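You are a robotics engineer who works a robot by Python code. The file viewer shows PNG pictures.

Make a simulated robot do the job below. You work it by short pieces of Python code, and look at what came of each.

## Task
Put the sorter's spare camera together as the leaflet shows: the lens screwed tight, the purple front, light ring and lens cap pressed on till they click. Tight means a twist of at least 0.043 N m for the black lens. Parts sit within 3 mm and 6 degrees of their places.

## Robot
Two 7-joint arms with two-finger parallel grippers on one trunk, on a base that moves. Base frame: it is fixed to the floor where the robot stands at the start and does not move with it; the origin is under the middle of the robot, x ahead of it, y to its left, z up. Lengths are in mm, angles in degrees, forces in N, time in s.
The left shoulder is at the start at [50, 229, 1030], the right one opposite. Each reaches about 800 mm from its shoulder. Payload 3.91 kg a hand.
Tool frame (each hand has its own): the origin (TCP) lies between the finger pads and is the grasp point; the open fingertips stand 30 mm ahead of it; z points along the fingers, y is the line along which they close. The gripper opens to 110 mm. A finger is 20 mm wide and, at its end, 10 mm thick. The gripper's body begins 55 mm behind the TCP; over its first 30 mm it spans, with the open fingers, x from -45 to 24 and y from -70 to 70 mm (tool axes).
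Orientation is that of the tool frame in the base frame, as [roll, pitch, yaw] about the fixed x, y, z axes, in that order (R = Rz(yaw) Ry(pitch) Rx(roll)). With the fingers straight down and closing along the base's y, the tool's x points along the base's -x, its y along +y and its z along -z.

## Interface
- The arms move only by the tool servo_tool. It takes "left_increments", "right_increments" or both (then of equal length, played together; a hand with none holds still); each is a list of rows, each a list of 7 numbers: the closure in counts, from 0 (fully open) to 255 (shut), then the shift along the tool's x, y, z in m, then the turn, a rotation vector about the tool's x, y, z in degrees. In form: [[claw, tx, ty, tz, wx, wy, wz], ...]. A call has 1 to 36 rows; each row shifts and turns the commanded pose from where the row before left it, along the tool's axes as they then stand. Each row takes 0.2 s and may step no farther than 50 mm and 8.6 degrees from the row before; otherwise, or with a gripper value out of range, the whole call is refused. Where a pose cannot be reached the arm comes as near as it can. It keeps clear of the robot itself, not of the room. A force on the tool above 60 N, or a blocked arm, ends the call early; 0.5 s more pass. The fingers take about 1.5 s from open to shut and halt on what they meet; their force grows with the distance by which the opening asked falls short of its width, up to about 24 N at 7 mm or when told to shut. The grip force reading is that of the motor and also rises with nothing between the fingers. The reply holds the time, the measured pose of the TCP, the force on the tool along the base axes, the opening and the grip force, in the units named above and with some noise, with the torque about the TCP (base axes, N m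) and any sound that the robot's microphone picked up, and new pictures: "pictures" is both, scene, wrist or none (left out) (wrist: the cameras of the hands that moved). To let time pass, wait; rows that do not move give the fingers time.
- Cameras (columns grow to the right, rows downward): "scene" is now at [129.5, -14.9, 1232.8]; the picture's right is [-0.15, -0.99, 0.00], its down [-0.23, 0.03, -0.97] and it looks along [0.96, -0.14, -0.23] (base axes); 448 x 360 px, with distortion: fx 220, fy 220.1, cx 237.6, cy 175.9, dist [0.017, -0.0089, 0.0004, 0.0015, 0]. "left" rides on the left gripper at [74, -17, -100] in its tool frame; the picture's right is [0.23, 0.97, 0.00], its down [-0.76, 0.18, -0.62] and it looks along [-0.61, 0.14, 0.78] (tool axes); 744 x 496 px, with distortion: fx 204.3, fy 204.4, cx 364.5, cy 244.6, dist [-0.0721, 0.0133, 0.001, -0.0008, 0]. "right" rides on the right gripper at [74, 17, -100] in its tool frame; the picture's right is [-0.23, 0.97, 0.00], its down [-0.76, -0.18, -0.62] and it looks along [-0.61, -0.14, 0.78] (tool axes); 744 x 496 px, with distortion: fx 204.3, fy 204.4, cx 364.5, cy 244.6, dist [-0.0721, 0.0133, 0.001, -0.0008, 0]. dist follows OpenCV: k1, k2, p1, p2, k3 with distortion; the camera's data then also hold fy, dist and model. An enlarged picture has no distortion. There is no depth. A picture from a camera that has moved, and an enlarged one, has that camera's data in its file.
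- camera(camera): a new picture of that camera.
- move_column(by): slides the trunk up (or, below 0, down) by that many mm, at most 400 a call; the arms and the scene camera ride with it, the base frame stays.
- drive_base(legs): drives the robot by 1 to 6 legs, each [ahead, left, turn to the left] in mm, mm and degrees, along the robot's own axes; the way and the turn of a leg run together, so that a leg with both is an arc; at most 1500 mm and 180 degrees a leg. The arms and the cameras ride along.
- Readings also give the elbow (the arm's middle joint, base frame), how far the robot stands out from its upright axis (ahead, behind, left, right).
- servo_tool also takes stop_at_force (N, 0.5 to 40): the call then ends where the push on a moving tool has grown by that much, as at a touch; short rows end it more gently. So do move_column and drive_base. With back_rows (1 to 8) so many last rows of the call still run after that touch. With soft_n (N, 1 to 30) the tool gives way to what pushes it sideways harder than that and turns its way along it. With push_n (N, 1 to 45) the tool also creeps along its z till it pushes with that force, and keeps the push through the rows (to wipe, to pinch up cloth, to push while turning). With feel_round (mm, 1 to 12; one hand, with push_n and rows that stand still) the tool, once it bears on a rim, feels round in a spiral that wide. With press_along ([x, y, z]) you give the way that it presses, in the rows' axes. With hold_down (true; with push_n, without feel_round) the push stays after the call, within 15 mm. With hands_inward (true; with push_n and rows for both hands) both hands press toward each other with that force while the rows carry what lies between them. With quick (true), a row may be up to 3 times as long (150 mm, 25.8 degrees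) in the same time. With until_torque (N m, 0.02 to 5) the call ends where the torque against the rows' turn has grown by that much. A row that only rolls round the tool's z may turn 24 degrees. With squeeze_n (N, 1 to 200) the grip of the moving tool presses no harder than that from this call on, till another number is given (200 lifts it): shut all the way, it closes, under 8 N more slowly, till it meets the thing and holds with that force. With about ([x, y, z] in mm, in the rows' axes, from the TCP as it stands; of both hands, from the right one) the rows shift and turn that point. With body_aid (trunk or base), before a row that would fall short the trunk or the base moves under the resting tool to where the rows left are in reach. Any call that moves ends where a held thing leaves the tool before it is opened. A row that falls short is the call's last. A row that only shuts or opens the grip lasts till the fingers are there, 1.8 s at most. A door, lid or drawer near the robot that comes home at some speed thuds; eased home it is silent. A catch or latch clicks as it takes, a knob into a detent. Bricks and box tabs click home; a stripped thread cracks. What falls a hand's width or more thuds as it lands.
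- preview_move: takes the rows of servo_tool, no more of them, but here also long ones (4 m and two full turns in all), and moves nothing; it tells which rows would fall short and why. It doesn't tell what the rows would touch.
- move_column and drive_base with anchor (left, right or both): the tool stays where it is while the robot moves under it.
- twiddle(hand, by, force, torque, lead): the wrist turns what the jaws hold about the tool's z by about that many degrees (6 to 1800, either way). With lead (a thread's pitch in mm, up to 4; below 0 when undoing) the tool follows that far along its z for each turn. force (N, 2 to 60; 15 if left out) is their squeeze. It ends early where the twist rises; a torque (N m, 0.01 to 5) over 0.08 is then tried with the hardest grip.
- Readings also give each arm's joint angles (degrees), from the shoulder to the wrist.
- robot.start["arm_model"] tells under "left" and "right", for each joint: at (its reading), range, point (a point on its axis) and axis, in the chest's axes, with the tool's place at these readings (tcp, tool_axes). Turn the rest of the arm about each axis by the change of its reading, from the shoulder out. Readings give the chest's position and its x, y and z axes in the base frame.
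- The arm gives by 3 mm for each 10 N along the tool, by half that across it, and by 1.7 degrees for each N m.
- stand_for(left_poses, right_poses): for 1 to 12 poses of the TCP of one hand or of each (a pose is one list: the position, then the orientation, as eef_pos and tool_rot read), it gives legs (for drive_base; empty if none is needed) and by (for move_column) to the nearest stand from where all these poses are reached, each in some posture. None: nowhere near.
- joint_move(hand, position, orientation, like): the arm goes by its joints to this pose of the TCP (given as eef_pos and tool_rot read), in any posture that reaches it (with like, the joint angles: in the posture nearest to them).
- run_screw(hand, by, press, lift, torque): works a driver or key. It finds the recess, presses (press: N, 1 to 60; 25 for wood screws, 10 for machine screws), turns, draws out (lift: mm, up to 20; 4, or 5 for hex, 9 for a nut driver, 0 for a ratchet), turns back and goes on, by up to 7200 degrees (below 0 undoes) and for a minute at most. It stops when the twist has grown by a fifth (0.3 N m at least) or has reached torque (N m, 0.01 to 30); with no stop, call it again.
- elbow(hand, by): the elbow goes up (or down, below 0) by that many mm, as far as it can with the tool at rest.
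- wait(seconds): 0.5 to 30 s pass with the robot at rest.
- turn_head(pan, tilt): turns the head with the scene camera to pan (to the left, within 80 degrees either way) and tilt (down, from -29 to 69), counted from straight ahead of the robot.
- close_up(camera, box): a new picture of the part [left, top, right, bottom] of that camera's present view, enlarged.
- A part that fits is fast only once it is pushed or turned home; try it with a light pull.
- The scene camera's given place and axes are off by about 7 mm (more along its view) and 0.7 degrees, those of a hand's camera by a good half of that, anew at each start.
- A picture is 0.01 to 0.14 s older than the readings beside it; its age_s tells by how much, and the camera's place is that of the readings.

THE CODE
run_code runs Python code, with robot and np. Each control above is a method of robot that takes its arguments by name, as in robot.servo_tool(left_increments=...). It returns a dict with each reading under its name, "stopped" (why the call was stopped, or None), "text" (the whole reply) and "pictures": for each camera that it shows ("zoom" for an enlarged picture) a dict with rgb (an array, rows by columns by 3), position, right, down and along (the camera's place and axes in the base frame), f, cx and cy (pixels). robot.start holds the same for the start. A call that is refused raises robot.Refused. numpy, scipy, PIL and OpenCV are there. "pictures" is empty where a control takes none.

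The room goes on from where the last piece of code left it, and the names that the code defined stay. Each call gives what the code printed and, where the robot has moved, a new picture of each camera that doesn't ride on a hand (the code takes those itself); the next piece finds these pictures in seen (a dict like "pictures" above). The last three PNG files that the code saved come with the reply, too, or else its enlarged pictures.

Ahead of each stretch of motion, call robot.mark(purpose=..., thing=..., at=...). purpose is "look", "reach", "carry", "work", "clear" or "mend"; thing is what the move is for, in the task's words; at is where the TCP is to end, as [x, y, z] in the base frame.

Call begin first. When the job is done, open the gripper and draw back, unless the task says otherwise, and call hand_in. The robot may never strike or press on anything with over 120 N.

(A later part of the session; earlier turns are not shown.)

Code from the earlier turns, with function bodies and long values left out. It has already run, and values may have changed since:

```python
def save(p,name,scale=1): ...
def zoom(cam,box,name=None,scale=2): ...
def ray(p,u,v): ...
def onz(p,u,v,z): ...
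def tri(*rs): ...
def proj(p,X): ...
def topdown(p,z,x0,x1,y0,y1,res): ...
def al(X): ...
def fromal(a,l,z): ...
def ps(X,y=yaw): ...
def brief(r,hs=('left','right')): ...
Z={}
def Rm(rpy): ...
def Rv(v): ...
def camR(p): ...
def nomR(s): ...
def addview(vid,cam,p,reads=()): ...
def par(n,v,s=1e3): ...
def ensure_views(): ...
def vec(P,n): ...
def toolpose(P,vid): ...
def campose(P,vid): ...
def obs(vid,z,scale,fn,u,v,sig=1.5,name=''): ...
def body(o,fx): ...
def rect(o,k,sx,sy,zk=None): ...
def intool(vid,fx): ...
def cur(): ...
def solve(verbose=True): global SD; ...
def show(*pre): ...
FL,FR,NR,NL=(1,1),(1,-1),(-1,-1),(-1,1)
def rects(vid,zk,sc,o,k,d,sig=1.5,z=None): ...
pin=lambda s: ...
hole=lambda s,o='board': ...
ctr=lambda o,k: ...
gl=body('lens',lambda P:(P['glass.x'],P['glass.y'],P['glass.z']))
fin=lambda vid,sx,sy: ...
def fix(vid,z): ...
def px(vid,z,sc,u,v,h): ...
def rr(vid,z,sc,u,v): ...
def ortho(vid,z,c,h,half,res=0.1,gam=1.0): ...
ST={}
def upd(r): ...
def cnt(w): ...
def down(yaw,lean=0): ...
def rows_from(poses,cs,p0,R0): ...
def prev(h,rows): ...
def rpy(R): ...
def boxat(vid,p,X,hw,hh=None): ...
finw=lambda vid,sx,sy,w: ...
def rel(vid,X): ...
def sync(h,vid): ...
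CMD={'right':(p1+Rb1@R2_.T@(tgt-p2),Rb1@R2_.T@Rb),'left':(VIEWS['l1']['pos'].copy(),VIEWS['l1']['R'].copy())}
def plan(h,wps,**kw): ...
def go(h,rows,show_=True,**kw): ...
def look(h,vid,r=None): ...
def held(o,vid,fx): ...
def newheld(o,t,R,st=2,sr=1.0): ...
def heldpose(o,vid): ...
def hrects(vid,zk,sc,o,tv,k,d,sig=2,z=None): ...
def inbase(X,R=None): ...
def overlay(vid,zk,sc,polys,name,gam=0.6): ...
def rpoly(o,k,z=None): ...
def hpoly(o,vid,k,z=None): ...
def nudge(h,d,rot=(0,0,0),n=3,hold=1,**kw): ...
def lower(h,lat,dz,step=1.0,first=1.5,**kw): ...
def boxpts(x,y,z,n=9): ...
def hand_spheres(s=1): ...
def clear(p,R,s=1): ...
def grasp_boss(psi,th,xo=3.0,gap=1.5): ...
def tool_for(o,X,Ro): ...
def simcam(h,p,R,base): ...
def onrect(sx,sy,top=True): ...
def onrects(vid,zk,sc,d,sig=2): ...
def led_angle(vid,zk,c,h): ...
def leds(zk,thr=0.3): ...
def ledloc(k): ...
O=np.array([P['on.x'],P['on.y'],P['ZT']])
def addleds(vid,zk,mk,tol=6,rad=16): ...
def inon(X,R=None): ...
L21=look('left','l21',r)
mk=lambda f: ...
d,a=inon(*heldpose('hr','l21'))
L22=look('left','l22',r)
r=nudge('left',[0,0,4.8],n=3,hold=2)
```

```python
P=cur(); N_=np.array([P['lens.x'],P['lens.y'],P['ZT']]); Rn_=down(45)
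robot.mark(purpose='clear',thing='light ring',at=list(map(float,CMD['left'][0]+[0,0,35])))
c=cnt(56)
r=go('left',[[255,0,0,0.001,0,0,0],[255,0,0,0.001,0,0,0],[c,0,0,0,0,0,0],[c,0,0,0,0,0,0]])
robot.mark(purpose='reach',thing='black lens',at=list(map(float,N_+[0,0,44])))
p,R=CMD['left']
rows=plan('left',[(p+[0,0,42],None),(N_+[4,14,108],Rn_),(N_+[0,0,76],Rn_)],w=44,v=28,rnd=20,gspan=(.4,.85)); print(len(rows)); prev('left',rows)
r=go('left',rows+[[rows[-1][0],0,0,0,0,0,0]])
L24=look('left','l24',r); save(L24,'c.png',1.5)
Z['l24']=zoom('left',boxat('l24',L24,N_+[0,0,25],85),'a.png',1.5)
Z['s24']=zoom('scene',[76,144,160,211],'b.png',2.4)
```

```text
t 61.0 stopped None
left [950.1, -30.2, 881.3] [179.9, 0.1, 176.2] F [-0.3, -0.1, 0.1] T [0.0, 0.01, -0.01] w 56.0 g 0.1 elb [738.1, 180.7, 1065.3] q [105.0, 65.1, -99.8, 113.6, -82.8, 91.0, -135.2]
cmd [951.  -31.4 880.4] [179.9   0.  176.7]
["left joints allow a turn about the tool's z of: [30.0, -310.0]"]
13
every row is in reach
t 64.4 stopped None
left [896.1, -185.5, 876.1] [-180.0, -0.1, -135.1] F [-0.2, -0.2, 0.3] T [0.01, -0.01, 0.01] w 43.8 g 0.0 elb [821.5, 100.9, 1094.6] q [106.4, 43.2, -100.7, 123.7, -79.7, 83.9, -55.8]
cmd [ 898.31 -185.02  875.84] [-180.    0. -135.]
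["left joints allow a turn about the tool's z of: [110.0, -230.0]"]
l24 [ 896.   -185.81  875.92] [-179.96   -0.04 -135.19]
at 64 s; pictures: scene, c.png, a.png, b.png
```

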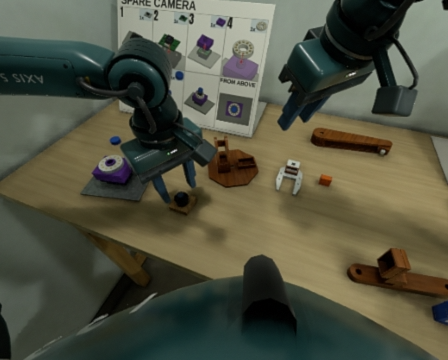

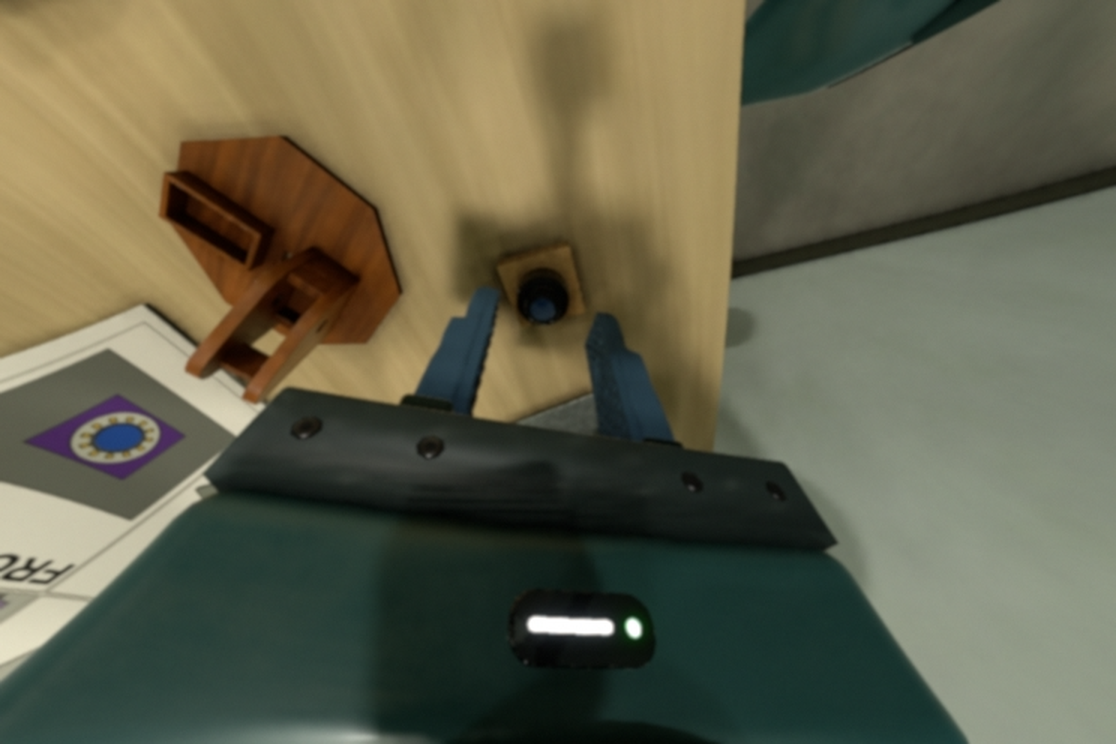

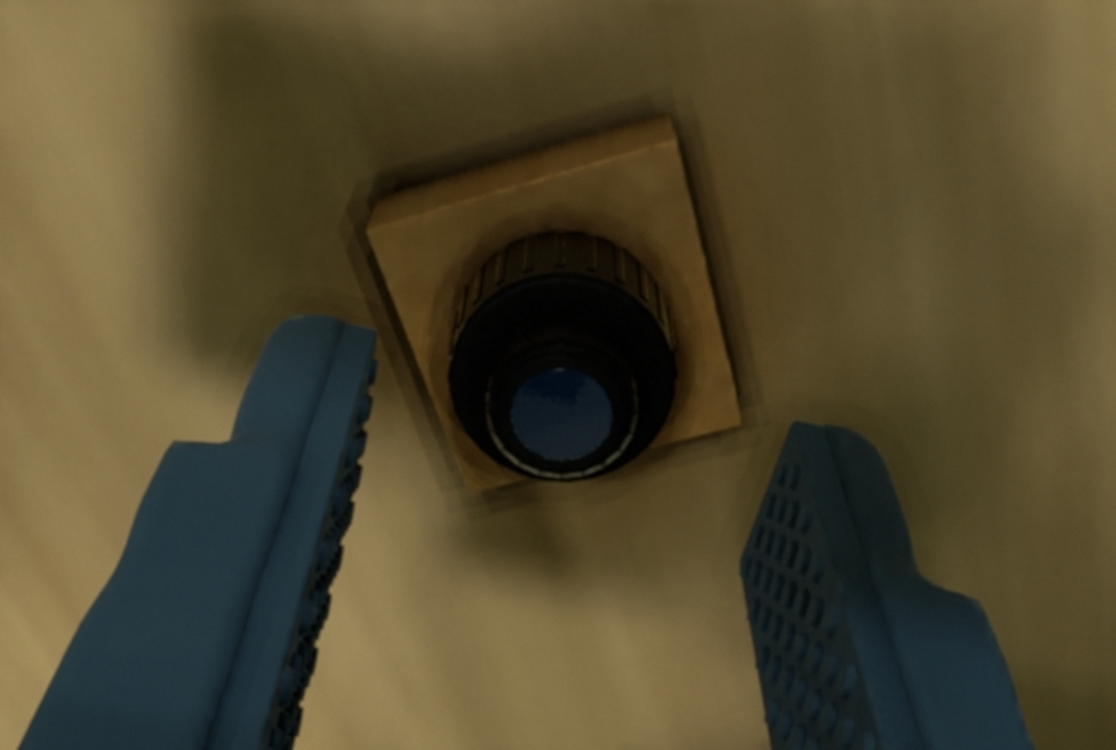

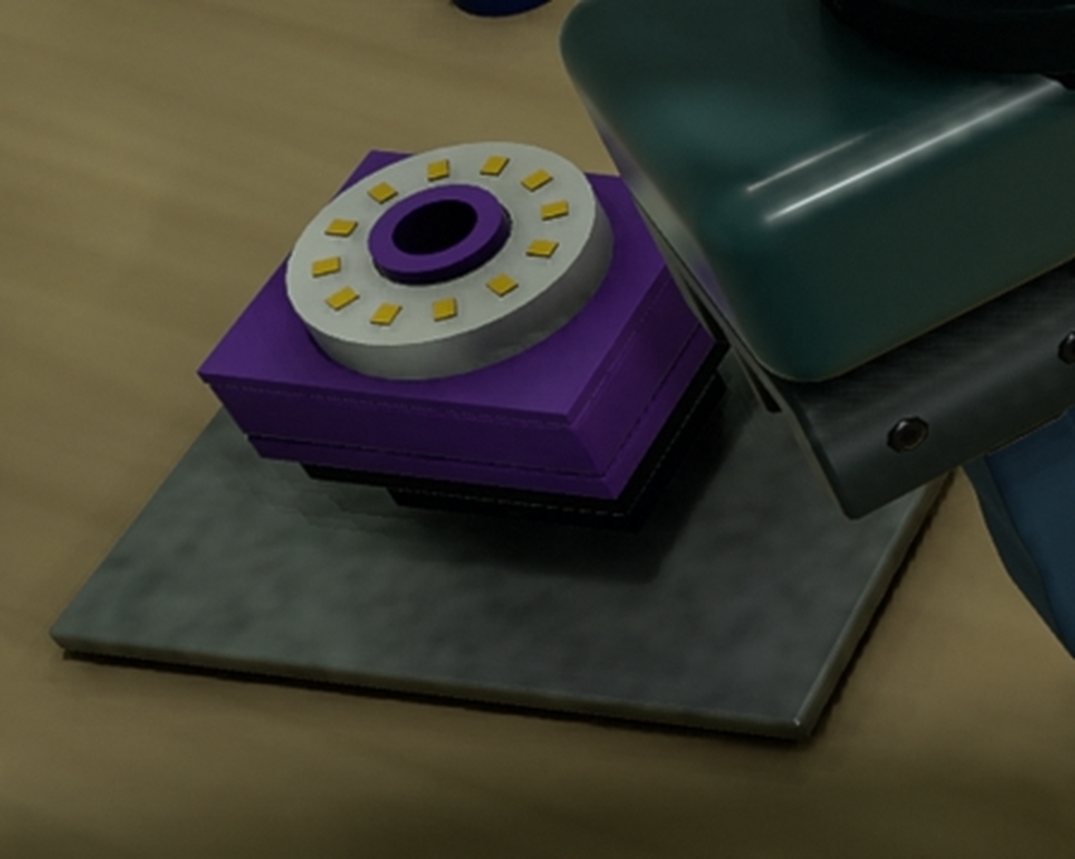

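```python
rects('l24','l24',1.5,'lens','hold',{NL:(742,426),FR:(366,231),NR:(677,137)},3)
obs('l24',Z['l24'],1.5,gl,561,414,3,'glass')
obs('l24',Z['l24'],1.5,finw('l24',1,-1,43.8),377,331,3,'fin');obs('l24',Z['l24'],1.5,finw('l24',1,1,43.8),794,421,3,'fin');obs('l24',Z['l24'],1.5,finw('l24',-1,1,43.8),740,568,4,'fin')
solve(); show('lens','glass','l24'); P=cur(); N_=np.array([P['lens.x'],P['lens.y'],P['ZT']]); e=toolpose(P,'l24')[0]-CMD['left'][0]; print(rel('l24',N_),e)
r=go('left',plan('left',[(N_+[0,0,44.3]-0.5*e,Rn_)],w=38,n=5),stop_at_force=4)
L25=look('left','l25',r); Z['l25']=zoom('left',boxat('l25',L25,N_+[0,0,22],85),'a.png',1.5); print(rel('l25',N_))
```

```text
rms 0.5718214804418179 []
lens.x=898.22(0.22)  lens.y=-185.10(0.19)  lens.yaw=-15.85(0.13)
glass.z=34.98(0.31)  glass.x=-0.06(0.11)  glass.y=-0.01(0.14)
l24.t0=0.67(0.26)  l24.r0=0.00(0.04)  l24.t1=0.29(0.27)  l24.r1=-0.01(0.04)  l24.t2=0.15(0.37)  l24.r2=0.00(0.04)
[-1.45 -0.74 76.22] [-1.65 -0.51  0.23]
t 66.2 stopped None
left [897.4, -184.0, 845.3] [-179.9, -0.1, -135.1] F [0.0, -1.2, 0.2] T [-0.03, 0.0, 0.0] w 38.0 g 0.1 elb [825.4, 105.8, 1078.3] q [102.8, 43.3, -103.1, 124.0, -84.6, 81.2, -55.3]
cmd [ 899.04 -184.85  844.04] [-180.    0. -135.]
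["left joints allow a turn about the tool's z of: [110.0, -230.0]"]
l25 [ 897.65 -184.06  844.24] [-179.89   -0.07 -135.16]
[ 0.28 -1.05 44.39]
at 66 s; pictures: scene, a.png
```

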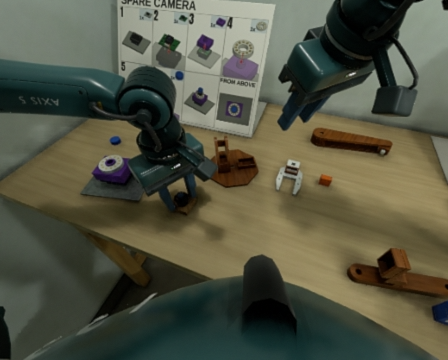

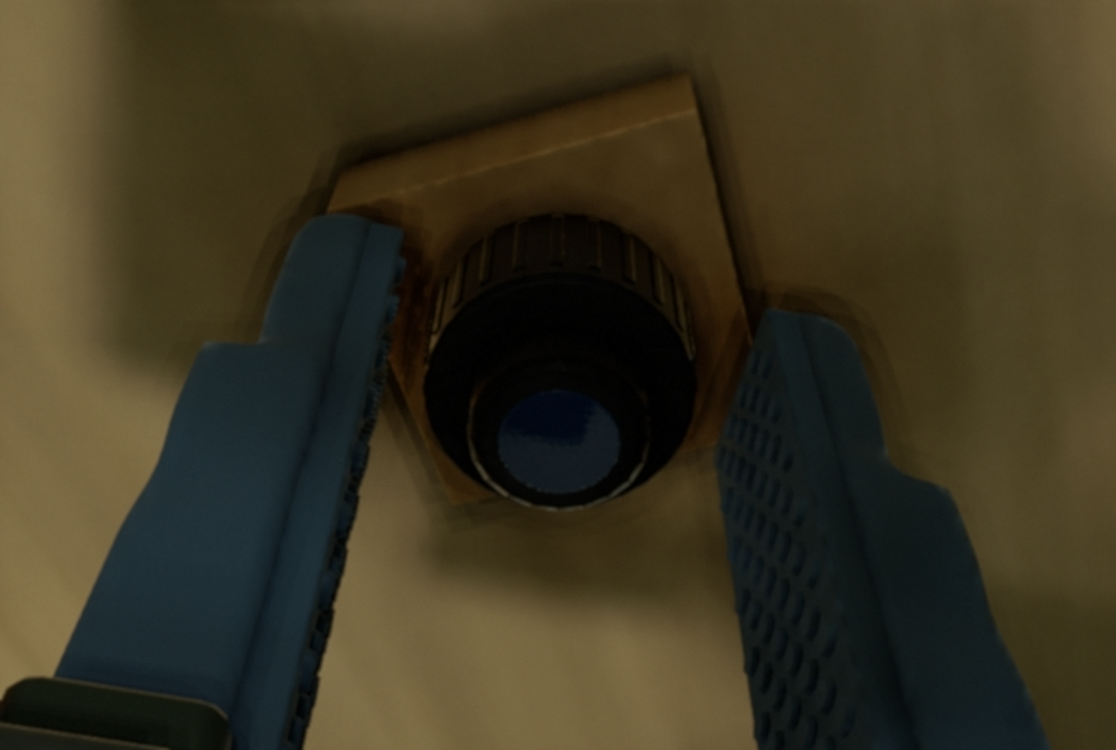

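```python
rects('l25','l25',1.5,'lens','hold',{NR:(697,109),FL:(453,505)},3); obs('l25',Z['l25'],1.5,gl,559,442,3,'glass')
solve(); P=cur(); N_=np.array([P['lens.x'],P['lens.y'],P['ZT']]); t=rel('l25',N_+[0,0,22]); print(t)
k=0.8
r=go('left',[[ST['left']['c'],float(k*t[0]/1000),float(k*t[1]/1000),0,0,0,0]]+[[255,0,0,0,0,0,0]]*2,squeeze_n=14)
assert 25<r['left_gripper_width']<30
robot.mark(purpose='carry',thing='black lens',at=[950.,-31.,895.])
r=go('left',plan('left',[(CMD['left'][0]+[0,0,22],None)],n=4),stop_at_force=5)
L26=look('left','l26',r); Z['l26']=zoom('left',boxat('l26',L26,N_+[0,0,35],85),'a.png',1.5)
Z['s26']=zoom('scene',[160,178,205,214],'b.png',2)
Z['r26']=zoom('right',[465,85,555,145],'c.png',1.5)
```

```text
rms 0.5726035692265032 []
[ 0.72 -0.97 22.68]
t 67.2 stopped None
left [897.0, -184.7, 845.3] [-179.9, -0.1, -135.1] F [-0.7, 0.6, 0.2] T [-0.02, -0.02, 0.0] w 26.9 g 12.5 elb [826.5, 102.9, 1078.8] q [102.7, 43.1, -103.0, 124.0, -84.6, 81.3, -55.2]
cmd [ 899.18 -185.8   844.04] [-180.    0. -135.]
["left joints allow a turn about the tool's z of: [110.0, -230.0]"]
t 68.6 stopped None
left [898.5, -184.0, 867.6] [-179.9, 0.0, -135.1] F [-0.1, -0.8, -0.7] T [0.03, 0.0, -0.01] w 26.9 g 12.6 elb [825.8, 105.5, 1085.2] q [104.9, 43.4, -100.8, 123.8, -81.3, 83.6, -55.6]
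cmd [ 899.18 -185.8   866.04] [-180.    0. -135.]
["left joints allow a turn about the tool's z of: [110.0, -230.0]"]
l26 [ 898.59 -184.19  866.63] [-179.82    0.01 -135.25]
at 69 s; pictures: scene, a.png, b.png, c.png
```

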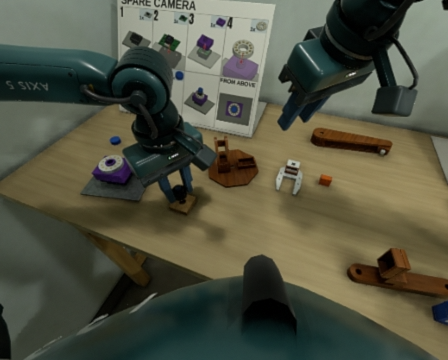

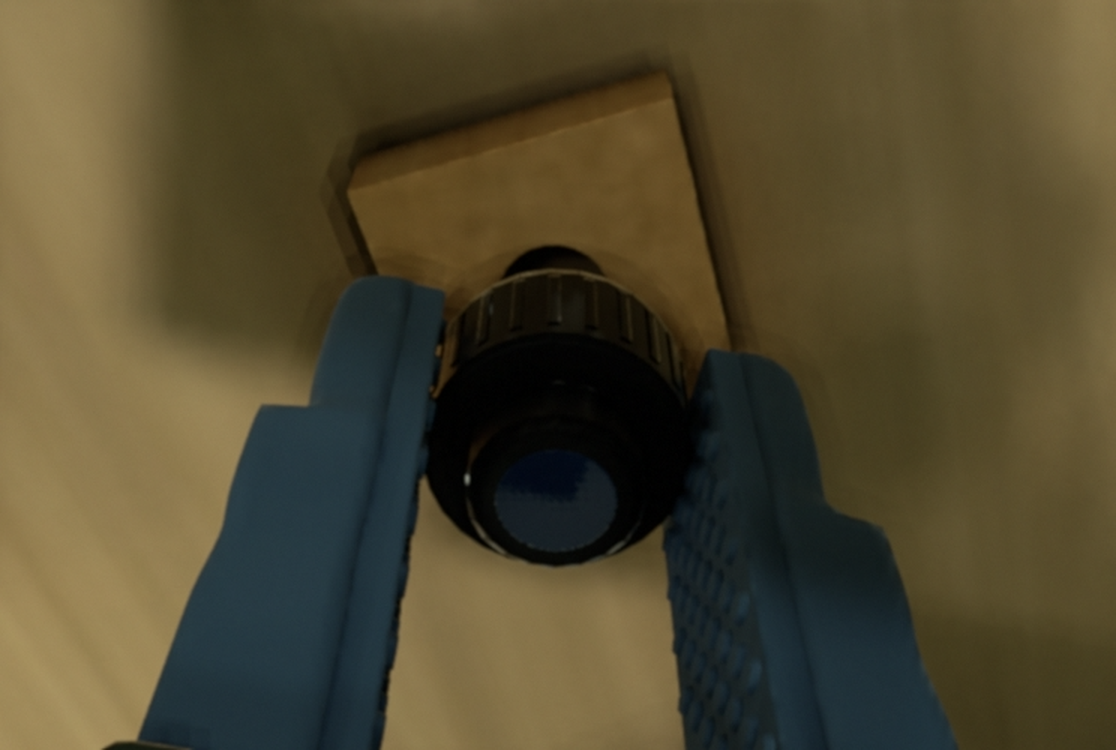

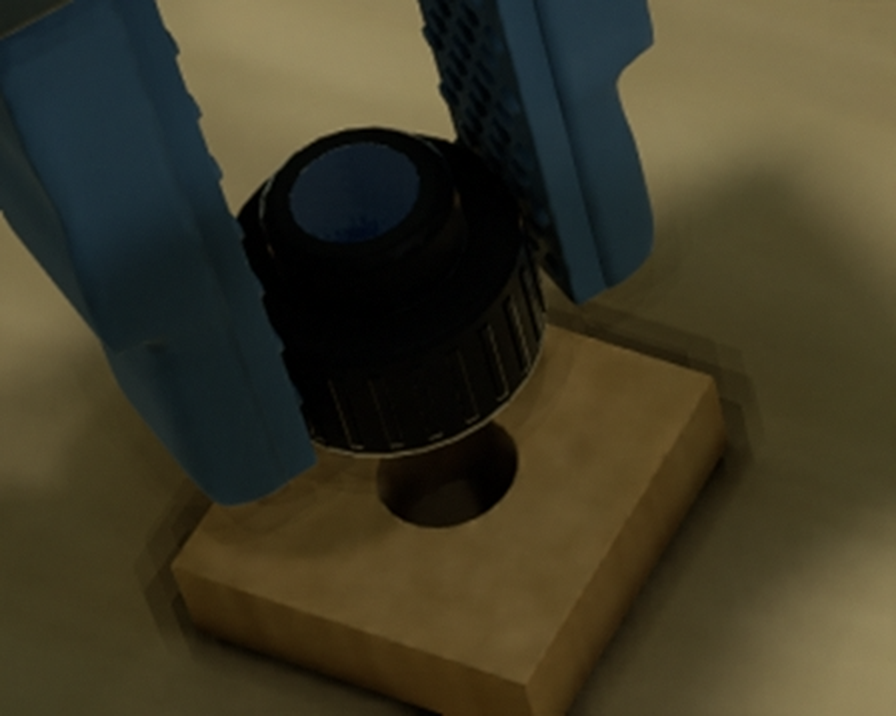

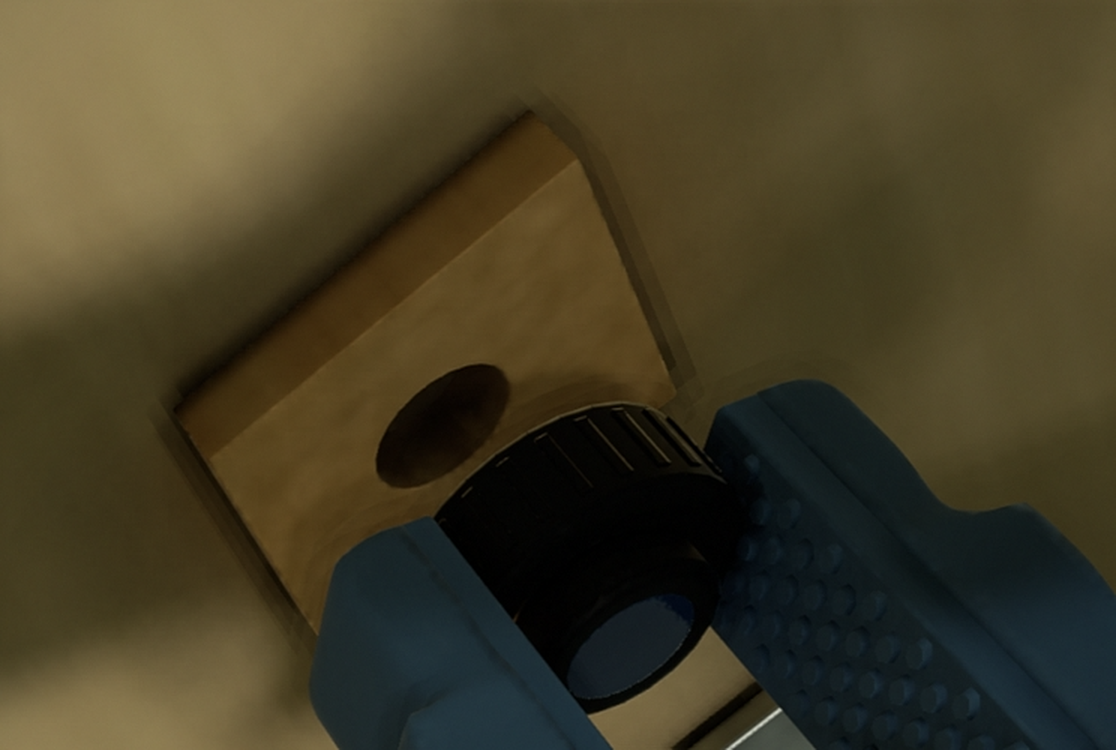

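```python
newheld('hl',[0.2,0,44.5],np.diag([-1.,1,-1]),st=0.8,sr=0.7)
hg=lambda vid:held('hl',vid,lambda P:(0,0,P['glass.z']))
obs('l26',Z['l26'],1.5,hg('l26'),555,501,3,'glass')
rects('l26','l26',1.5,'lens','hold',{NR:(672,95),FR:(347,190)},3)
addview('s26','scene',Z['s26']); addview('r26','right',Z['r26']); ensure_views()
obs('s26',Z['s26'],2,hg('l26'),354,191,3,'glass'); rects('s26','s26',2,'lens','hold',{NL:(172,567),NR:(527,685),FR:(713,376)},3)
obs('r26',Z['r26'],1.5,hg('l26'),632,647,4,'glass'); rects('r26','r26',1.5,'lens','hold',{NR:(579,157),FR:(210,458),NL:(677,396)},3)
for k in ('x','y','yaw'): par('on2.'+k,P['on.'+k],1.5)
on2=lambda f:body('on2',f)
def on2rects(vid,zk,sc,d,sig=2):
    for c,(u,v) in d.items(): obs(vid,Z[zk],sc,on2(lambda P,c=c:(c[0]*P['lid.dx']/2,c[1]*P['lid.dy']/2,P['on.z']+P['lid.z'])),u,v,sig,f'on2{c}')
def on2plate(vid,zk,sc,d,sig=3):
    for c,(u,v) in d.items(): obs(vid,Z[zk],sc,on2(lambda P,c=c:(c[0]*P['plate.dx']/2,c[1]*P['plate.dy']/2,P['plate.z'])),u,v,sig,f'pl2{c}')
on2rects('s26','s24',2.4,{FL:(371,150),NR:(568,416),NL:(197,373)}); obs('s26',Z['s24'],2.4,on2(lambda P:(0,0,P['on.z']+P['boss.z'])),434,226,2,'boss')
solve(); show('hl','on2','on.','lens'); P=cur()
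O=np.array([P['on2.x'],P['on2.y'],P['ZT']]); Rs=down(177); tl=vec(P,'hl.t')
pe=O+[0,0,75-12]-Rs@tl; print(pe)
p,R=CMD['left']
rows=plan('left',[(p+[4,12,45],down(75)),(pe+[-4,-12,14],down(160)),(pe,Rs)],v=30,wv=7.6,rnd=20); print(len(rows),max(np.linalg.norm(x[4:]) for x in rows)); prev('left',rows)
```

```text
rms 0.5702260624126654 []
hl.t0=0.23(0.49)  hl.r0=-0.06(0.63)  hl.t1=-0.12(0.42)  hl.r1=-0.01(0.64)  hl.t2=44.42(0.56)  hl.r2=-0.00(0.70)
on2.x=950.77(0.46)  on2.y=-31.58(0.45)  on2.yaw=-3.56(0.30)
on.x=950.24(0.22)  on.y=-31.19(0.21)  on.yaw=-3.43(0.10)  on.z=28.41(0.35)
lens.x=898.28(0.20)  lens.y=-185.09(0.18)  lens.yaw=-15.85(0.11)
[950.54 -31.69 907.17]
20 7.517084282460169
every row is in reach
at 69 s; pictures: scene
```

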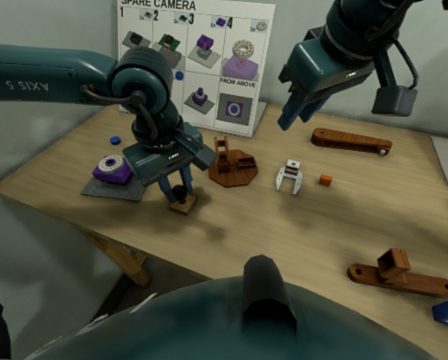

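```python
r=go('left',rows+[[255,0,0,0,0,0,0]]*2); print(al(np.array(r['left_elbow'])))
L27=look('left','l27',r)
Z['l27']=zoom('left',boxat('l27',L27,O+[0,0,66],100),'a.png',1.5)
Z['s27']=zoom('scene',[80,134,146,187],'b.png',2.4)
Z['r27']=zoom('right',[495,168,579,224],'c.png',1.5)
```

```text
t 73.1 stopped None
left [950.2, -31.8, 908.6] [179.8, 0.1, -3.4] F [-0.1, -0.2, -0.5] T [0.0, 0.03, -0.02] w 26.9 g 12.7 elb [731.1, 176.7, 1096.3] q [117.0, 63.7, -109.8, 112.7, -77.3, 89.7, 44.2]
cmd [950.54 -31.69 907.17] [180.   0.  -3.]
["left joints allow a turn about the tool's z of: [210.0, -130.0]"]
[ 655.37  369.09 1096.3 ]
l27 [949.79 -31.53 908.07] [179.79   0.13  -3.32]
at 73 s; pictures: scene, a.png, b.png, c.png
```

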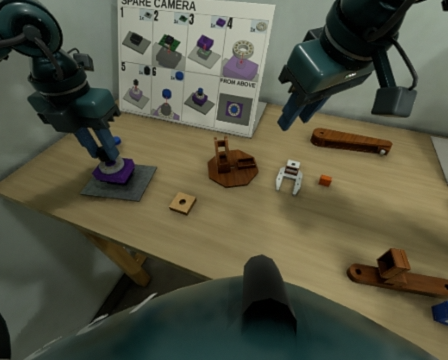

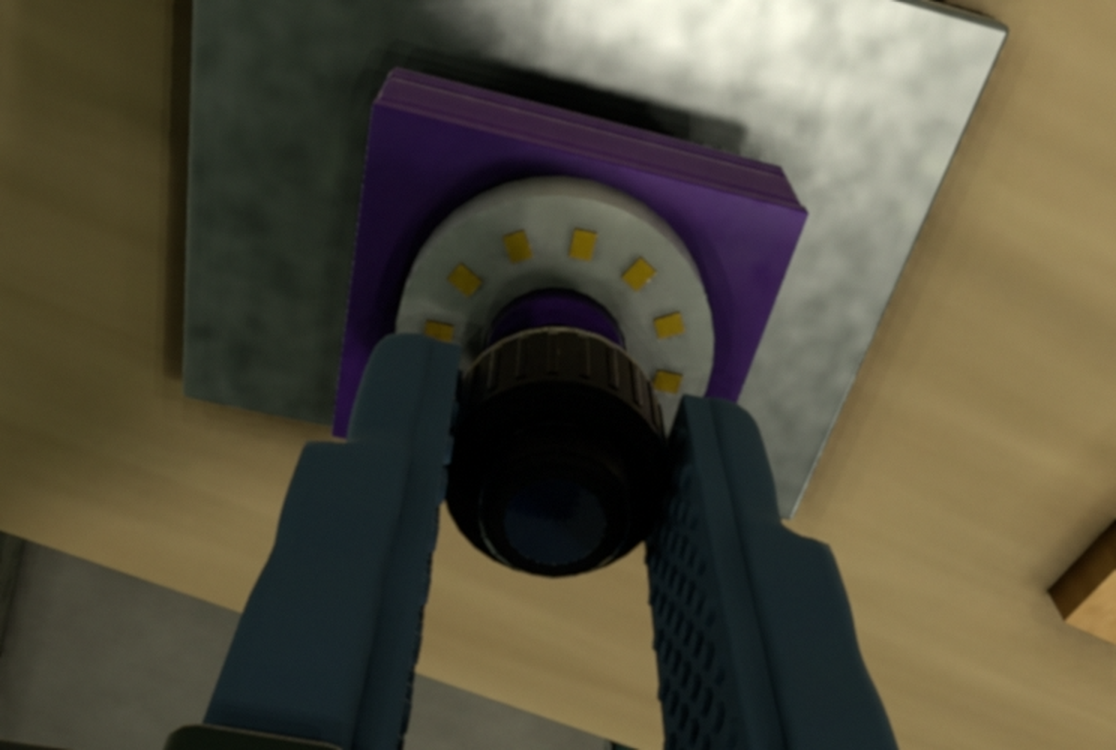

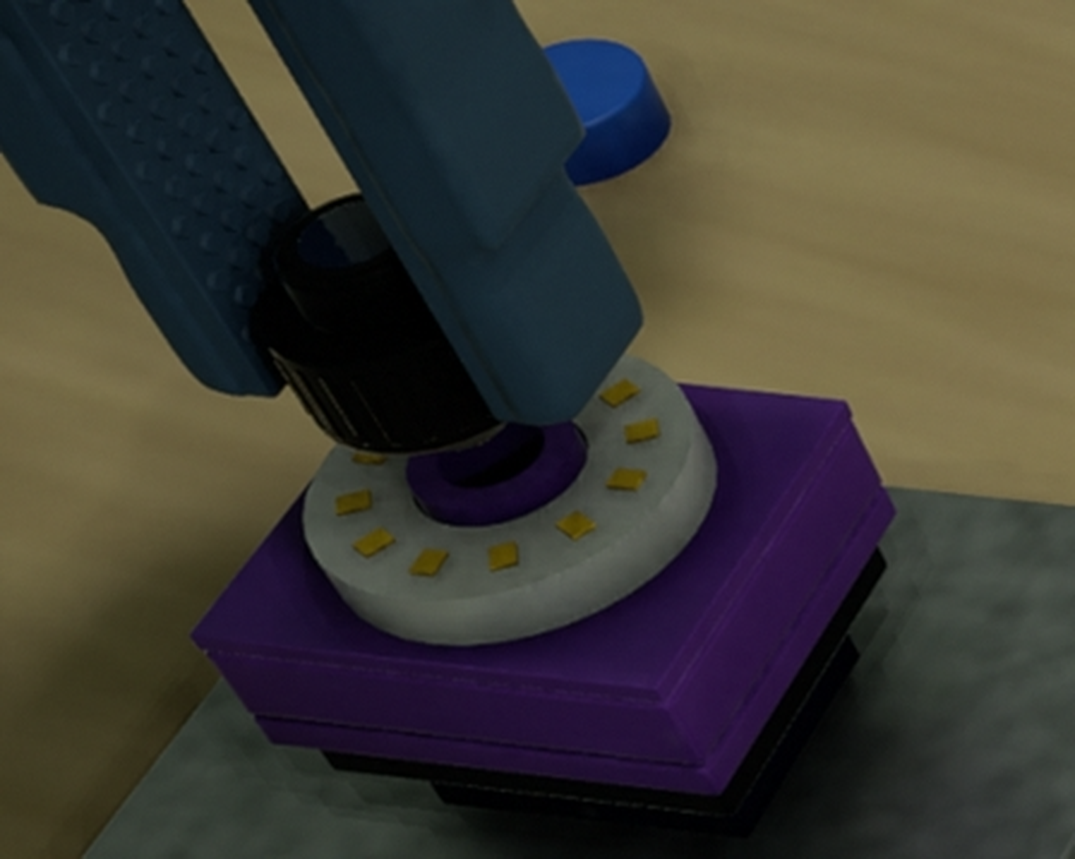

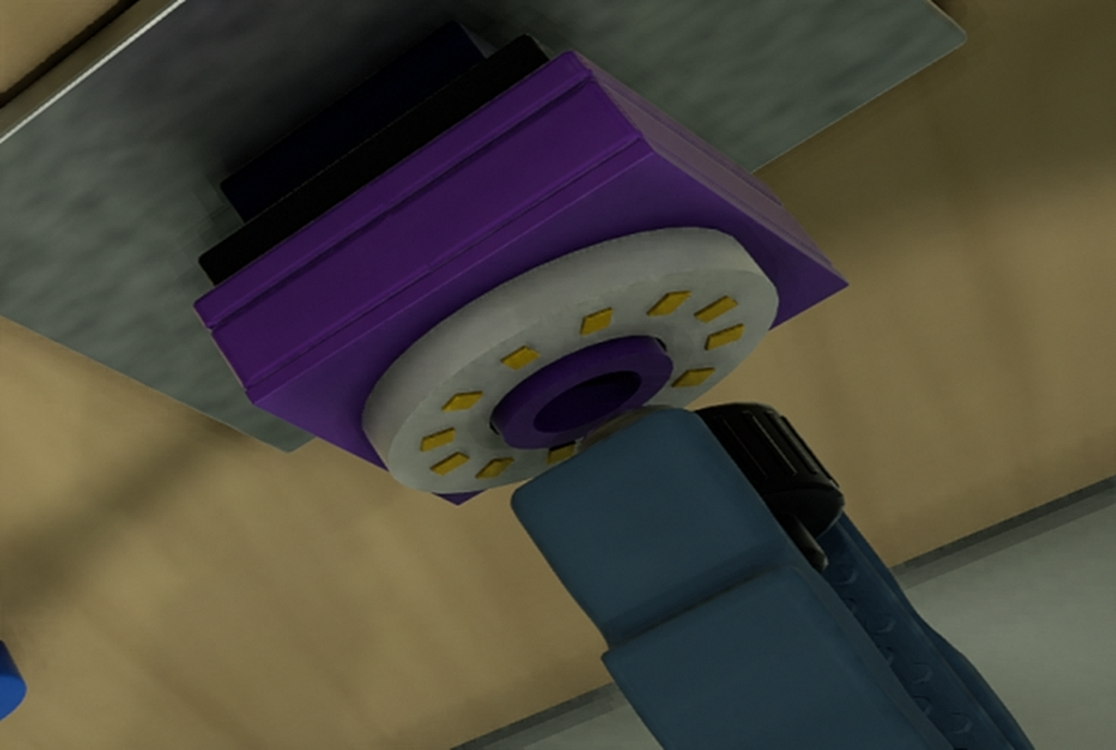

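```python
addview('s27','scene',Z['s27']); addview('r27','right',Z['r27']); ensure_views()
on2rects('l27','l27',1.5,{FL:(373,104),FR:(808,212),NL:(333,436)}); on2plate('l27','l27',1.5,{FR:(1008,31),NL:(182,395),NR:(790,518)})
on2rects('s27','s27',2.4,{FR:(846,401),NR:(659,692),NL:(190,636)})
on2rects('r27','r27',1.5,{FR:(254,404),NR:(653,151),NL:(849,285),FL:(458,505)}); on2plate('r27','r27',1.5,{NL:(969,38),FL:(289,453)},4)
obs('l27',Z['l27'],1.5,hg('l27'),555,518,4,'glass')
par('ron.z',49.3,0.5); par('ron.x',0,.2); par('ron.y',0,.2); par('ron.a',0,1)
def ron(f):
    def g(P):
        l=Rv([0,0,P['ron.a']])@np.array(f(P)); return l+[P['ron.x'],P['ron.y'],P['ron.z']]
    return body('on2',g)
solve(False)
addleds('l27','l27',ron); addleds('s27','s27',ron); addleds('r27','r27',ron); addleds('s26','s24',ron)
NC=[0]
def circ(vid,zk,sc,mk,rk,zk_,pts,sig=3):
    P=cur(); q=fix(vid,Z[zk]); an=np.radians(np.arange(0,360,2.))
    uv=(proj(q,[mk(lambda P,a=a:(P[rk]*np.cos(a),P[rk]*np.sin(a),P[zk_]))(P) for a in an])+.5)*sc-.5
    for u,v in pts:
        i=np.linalg.norm(uv-[u,v],axis=1).argmin(); NC[0]+=1; n=f'c{NC[0]}'; par(n,an[i],0.5)
        obs(vid,Z[zk],sc,mk(lambda P,n=n:(P[rk]*np.cos(P[n]),P[rk]*np.sin(P[n]),P[zk_])),u,v,sig,'circ')
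par('bar.r',14,0.3); par('bar.z',12.3,0.4)
hl_=lambda vid:(lambda f:held('hl',vid,f))
circ('l27','l27',1.5,hl_('l27'),'bar.r','bar.z',[(492,344),(555,327),(618,343)])
circ('s27','s27',2.4,hl_('l27'),'bar.r','bar.z',[(332,436),(392,454),(450,447),(497,429)])
circ('r27','r27',1.5,hl_('l27'),'bar.r','bar.z',[(702,408),(742,402)])
circ('s26','s26',2,hl_('l26'),'bar.r','bar.z',[(330,449),(390,458),(450,446),(510,401),(544,340)])
circ('r26','r26',1.5,hl_('l26'),'bar.r','bar.z',[(470,476),(540,425),(620,402)])
solve(); show('hl','on2','ron','bar','l27')
def inon(X,R=None):
    P=cur(); Rz=Rv([0,0,P['on2.yaw']]); d=Rz.T@(X-np.array([P['on2.x'],P['on2.y'],P['ZT']]))
    return d if R is None else (d,rpy(Rz.T@R))
def lenspose(vid):
    p,R=heldpose('hl',vid); return inon(p+R@np.array([0,0,8.])),rpy(R),R[:,2]
print(lenspose('l27'))
```

```text
l27 l27 6 leds, shift [-0.22  0.43]
s27 s27 8 leds, shift [-1.01 -1.92]
r27 r27 9 leds, shift [0.78 2.15]
s26 s24 12 leds, shift [-0.82 -1.1 ]
rms 0.5555483022516332 []
hl.t0=0.10(0.32)  hl.r0=-0.06(0.53)  hl.t1=-0.02(0.32)  hl.r1=0.10(0.58)  hl.t2=44.93(0.43)  hl.r2=0.00(0.70)
on2.x=950.99(0.26)  on2.y=-31.32(0.28)  on2.yaw=-3.56(0.11)
ron.z=49.82(0.24)  ron.x=0.05(0.09)  ron.y=0.05(0.11)  ron.a=0.39(0.24)
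bar.r=13.99(0.19)  bar.z=12.02(0.34)
l27.t0=-0.04(0.30)  l27.r0=-0.01(0.04)  l27.t1=-0.23(0.29)  l27.r1=-0.00(0.04)  l27.t2=-0.06(0.29)  l27.r2=0.00(0.04)
(array([-1.21, -0.64, 71.36]), array([  0.28,  -0.03, 176.68]), array([0., 0., 1.]))
at 73 s; pictures: none, as the robot has not moved
```

```python
r=nudge('left',[1.0,0.6,-5],n=3,hold=2,stop_at_force=3)
L28=look('left','l28',r)
Z['l28']=zoom('left',boxat('l28',L28,O+[0,0,64],100),'a.png',1.5)
Z['s28']=zoom('scene',[80,134,146,187],'b.png',2.4)
addleds('l28','l28',ron)
```

```text
t 74.3 stopped None
left [952.2, -31.8, 902.8] [179.8, 0.1, -3.4] F [0.3, 0.5, -0.6] T [-0.01, 0.03, -0.01] w 26.9 g 12.3 elb [731.1, 177.1, 1094.3] q [116.3, 63.6, -110.0, 112.5, -77.8, 89.0, 44.0]
cmd [951.57 -31.15 902.17] [180.   0.  -3.]
["left joints allow a turn about the tool's z of: [210.0, -130.0]"]
l28 [951.   -31.11 902.27] [179.66   0.11  -3.29]
l28 l28 4 leds, shift [-2.49  0.1 ]
at 74 s; pictures: scene, a.png, b.png
```

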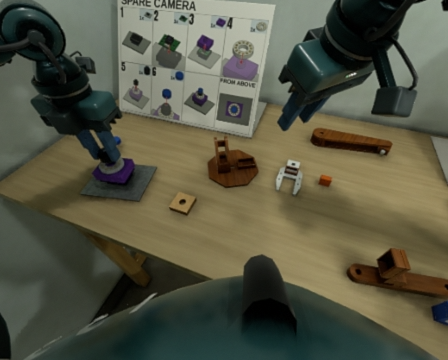

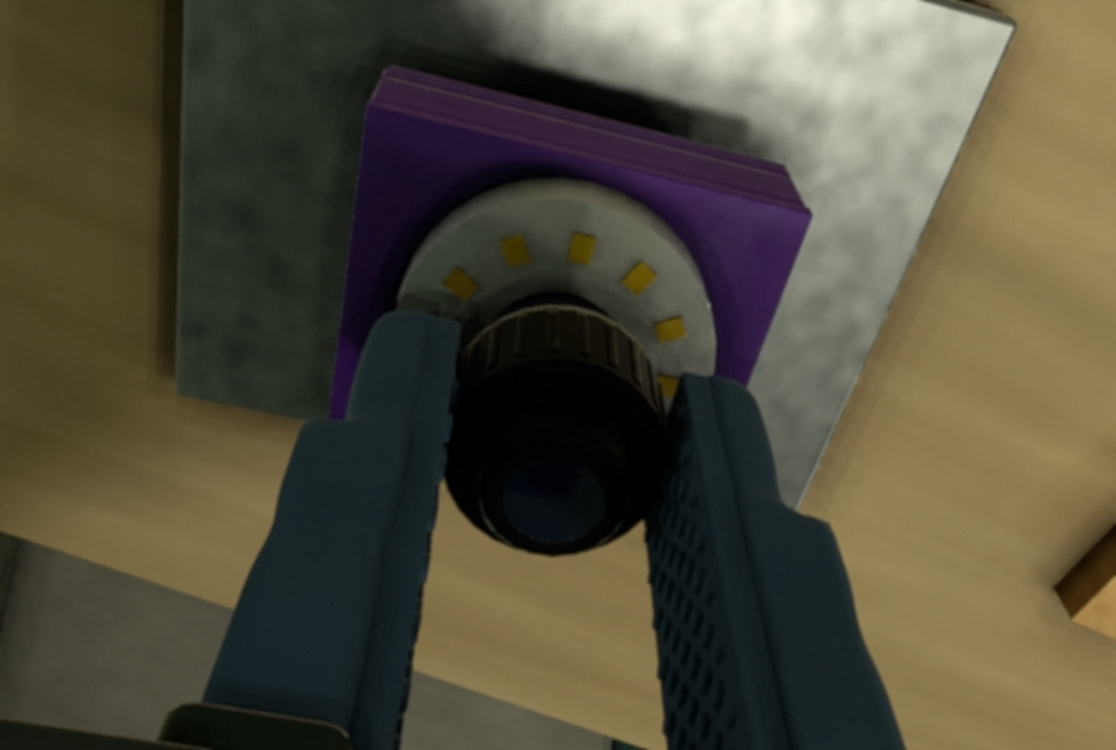

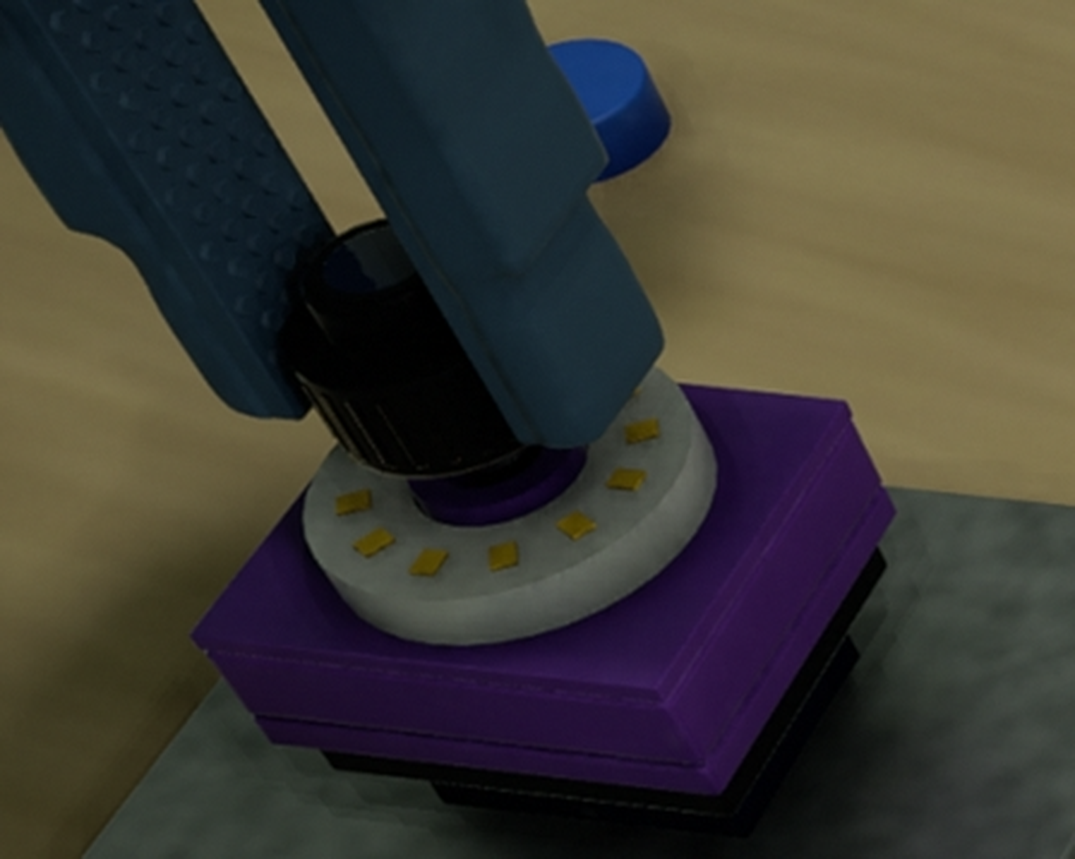

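```python
on2rects('l28','l28',1.5,{FL:(367,105),FR:(812,214)}); on2plate('l28','l28',1.5,{FR:(1016,25),NL:(176,393)})
circ('s27','s28',2.4,hl_('l28'),'bar.r','bar.z',[(358,460),(418,478),(476,471),(520,453)])
solve(); d=lenspose('l28'); print(d)
d=d[0]
r=lower('left',(-d[0]*0.7,-d[1]*0.7),12,step=1.0,first=1.0,stop_at_force=3)
L29=look('left','l29',r); print(lenspose('l29'))
Z['l29']=zoom('left',boxat('l29',L29,O+[0,0,62],100),'a.png',1.5)
Z['s29']=zoom('scene',[80,134,146,187],'b.png',2.4)
Z['r29']=zoom('right',[495,168,579,224],'c.png',1.5)
```

```text
rms 0.5507590968724172 []
(array([ 0.25, -0.47, 65.75]), array([  0.4 ,   0.04, 176.7 ]), array([-0.  ,  0.01,  1.  ]))
t 75.8 stopped stopped in row 5 (left hand): the force on the tool changed by as much as was asked; the commanded pose now lies on the row's line, as far along as the tool got
left [949.8, -30.3, 901.0] [179.7, 0.1, -3.4] F [0.8, -0.6, 0.5] T [-0.03, -0.03, 0.02] w 26.9 g 13.0 elb [732.7, 180.2, 1092.8] q [116.1, 63.9, -110.0, 112.8, -78.1, 88.9, 44.0]
cmd [949.8 -30.3 901. ] [179.7   0.1  -3.4]
["left joints allow a turn about the tool's z of: [210.0, -130.0]", "stopped in row 5 (left hand): the force on the tool changed by as much as was asked; the commanded pose now lies on the row's line, as far along as the tool got"]
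l29 [950.8  -30.25 900.68] [179.76   0.06  -3.35]
(array([-0.14,  0.75, 64.02]), array([  0.31,   0.09, 176.64]), array([-0.  ,  0.01,  1.  ]))
at 76 s; pictures: scene, a.png, b.png, c.png
```

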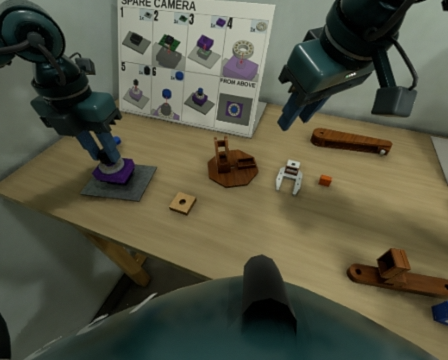

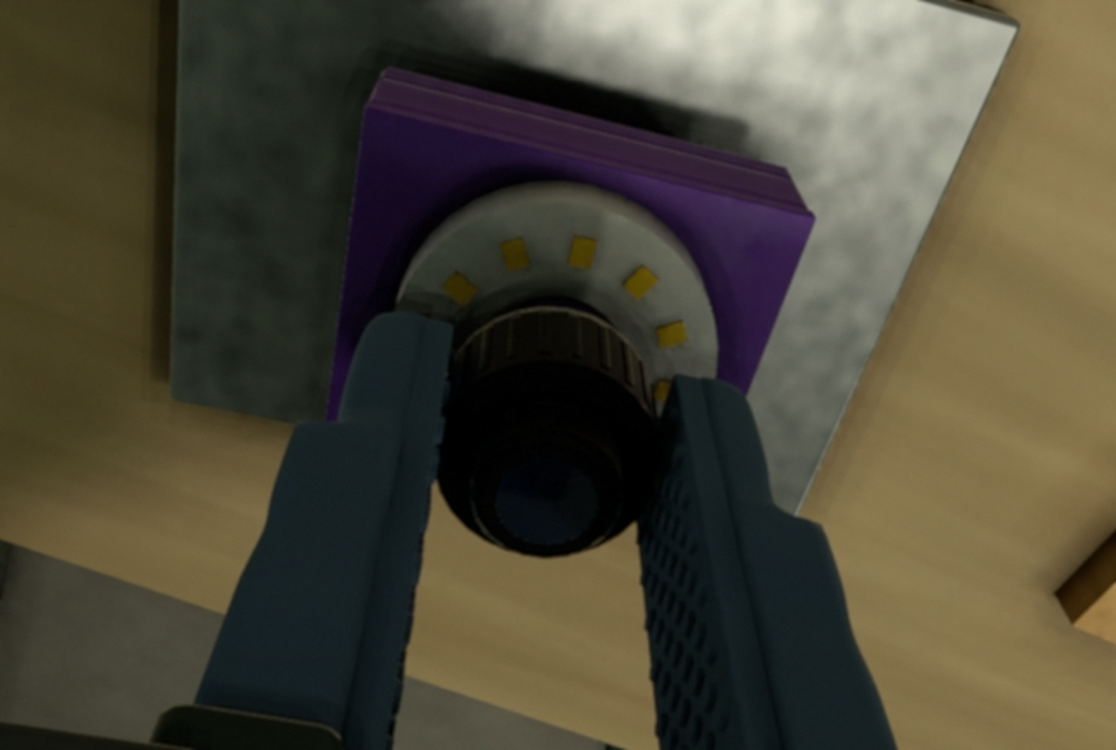

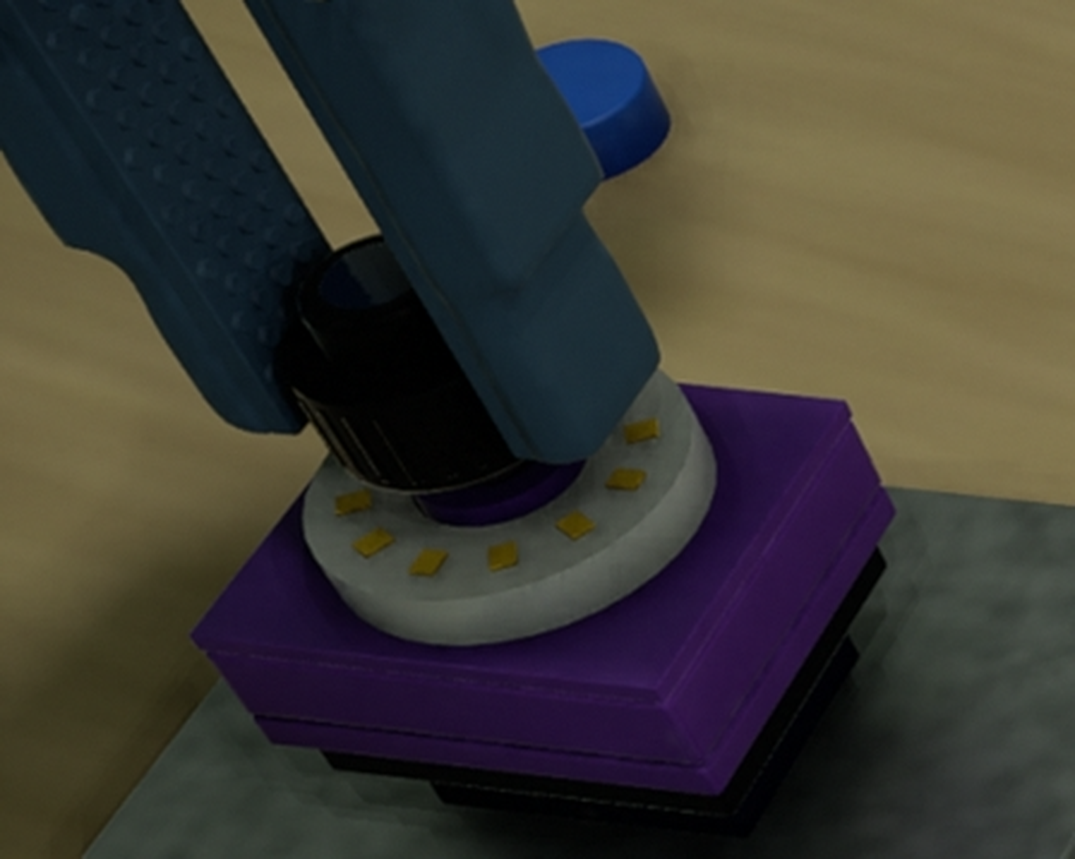

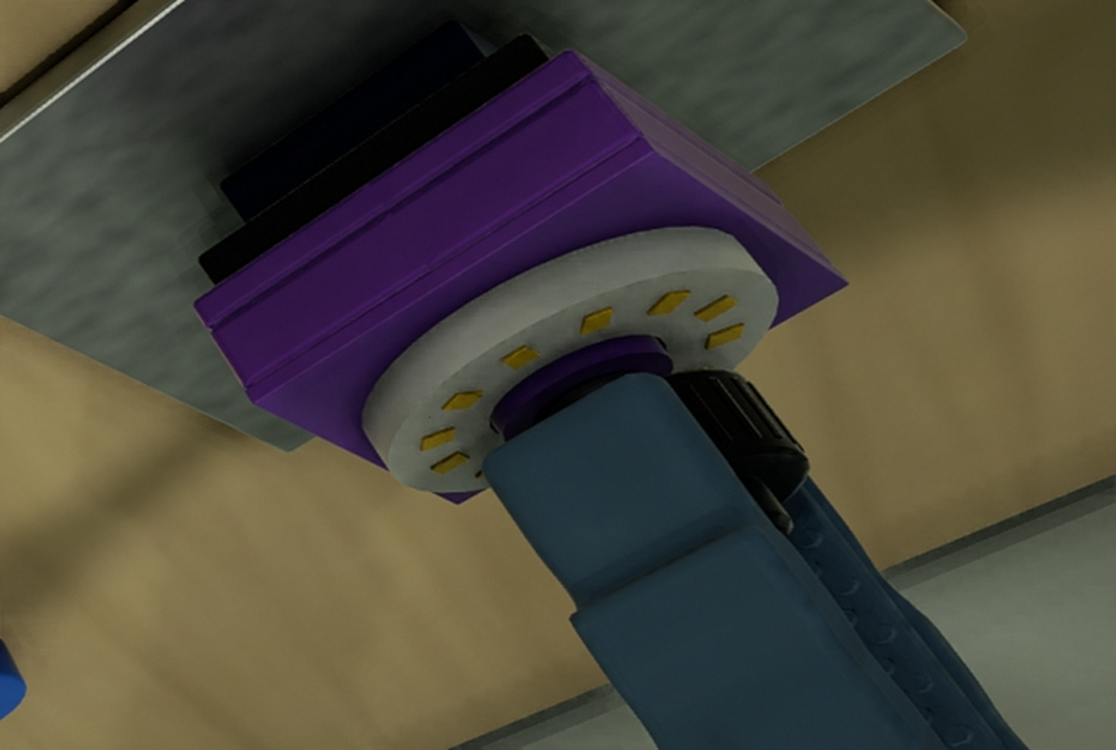

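```python
on2rects('l29','l29',1.5,{FL:(364,107),FR:(816,218)}); on2plate('l29','l29',1.5,{FR:(1020,27),NL:(170,398)}); addleds('l29','l29',ron)
circ('s27','s29',2.4,hl_('l29'),'bar.r','bar.z',[(354,475),(414,494),(472,487),(518,468)])
circ('r27','r29',1.5,hl_('l29'),'bar.r','bar.z',[(668,376),(708,370)])
circ('l29','l29',1.5,hl_('l29'),'bar.r','bar.z',[(484,324),(547,307),(610,323)])
solve(); print(lenspose('l29')); show('hl','on','boss')
print('boss top',cur()['on.z']+cur()['boss.z'])
```

```text
l29 l29 3 leds, shift [-0.96 -1.61]
rms 0.5476511607952835 []
(array([-0.45,  0.42, 63.9 ]), array([  0.31,   0.08, 176.65]), array([-0.  ,  0.01,  1.  ]))
hl.t0=0.10(0.27)  hl.r0=-0.06(0.52)  hl.t1=0.05(0.30)  hl.r1=0.14(0.56)  hl.t2=44.98(0.41)  hl.r2=0.01(0.69)
on.x=950.23(0.18)  on.y=-31.08(0.19)  on.yaw=-3.42(0.10)  on.z=28.37(0.32)  on2.x=951.02(0.21)  on2.y=-31.11(0.21)  on2.yaw=-3.58(0.09)
boss.z=32.29(0.30)
boss top 60.66065511783447
at 76 s; pictures: none, as the robot has not moved
```

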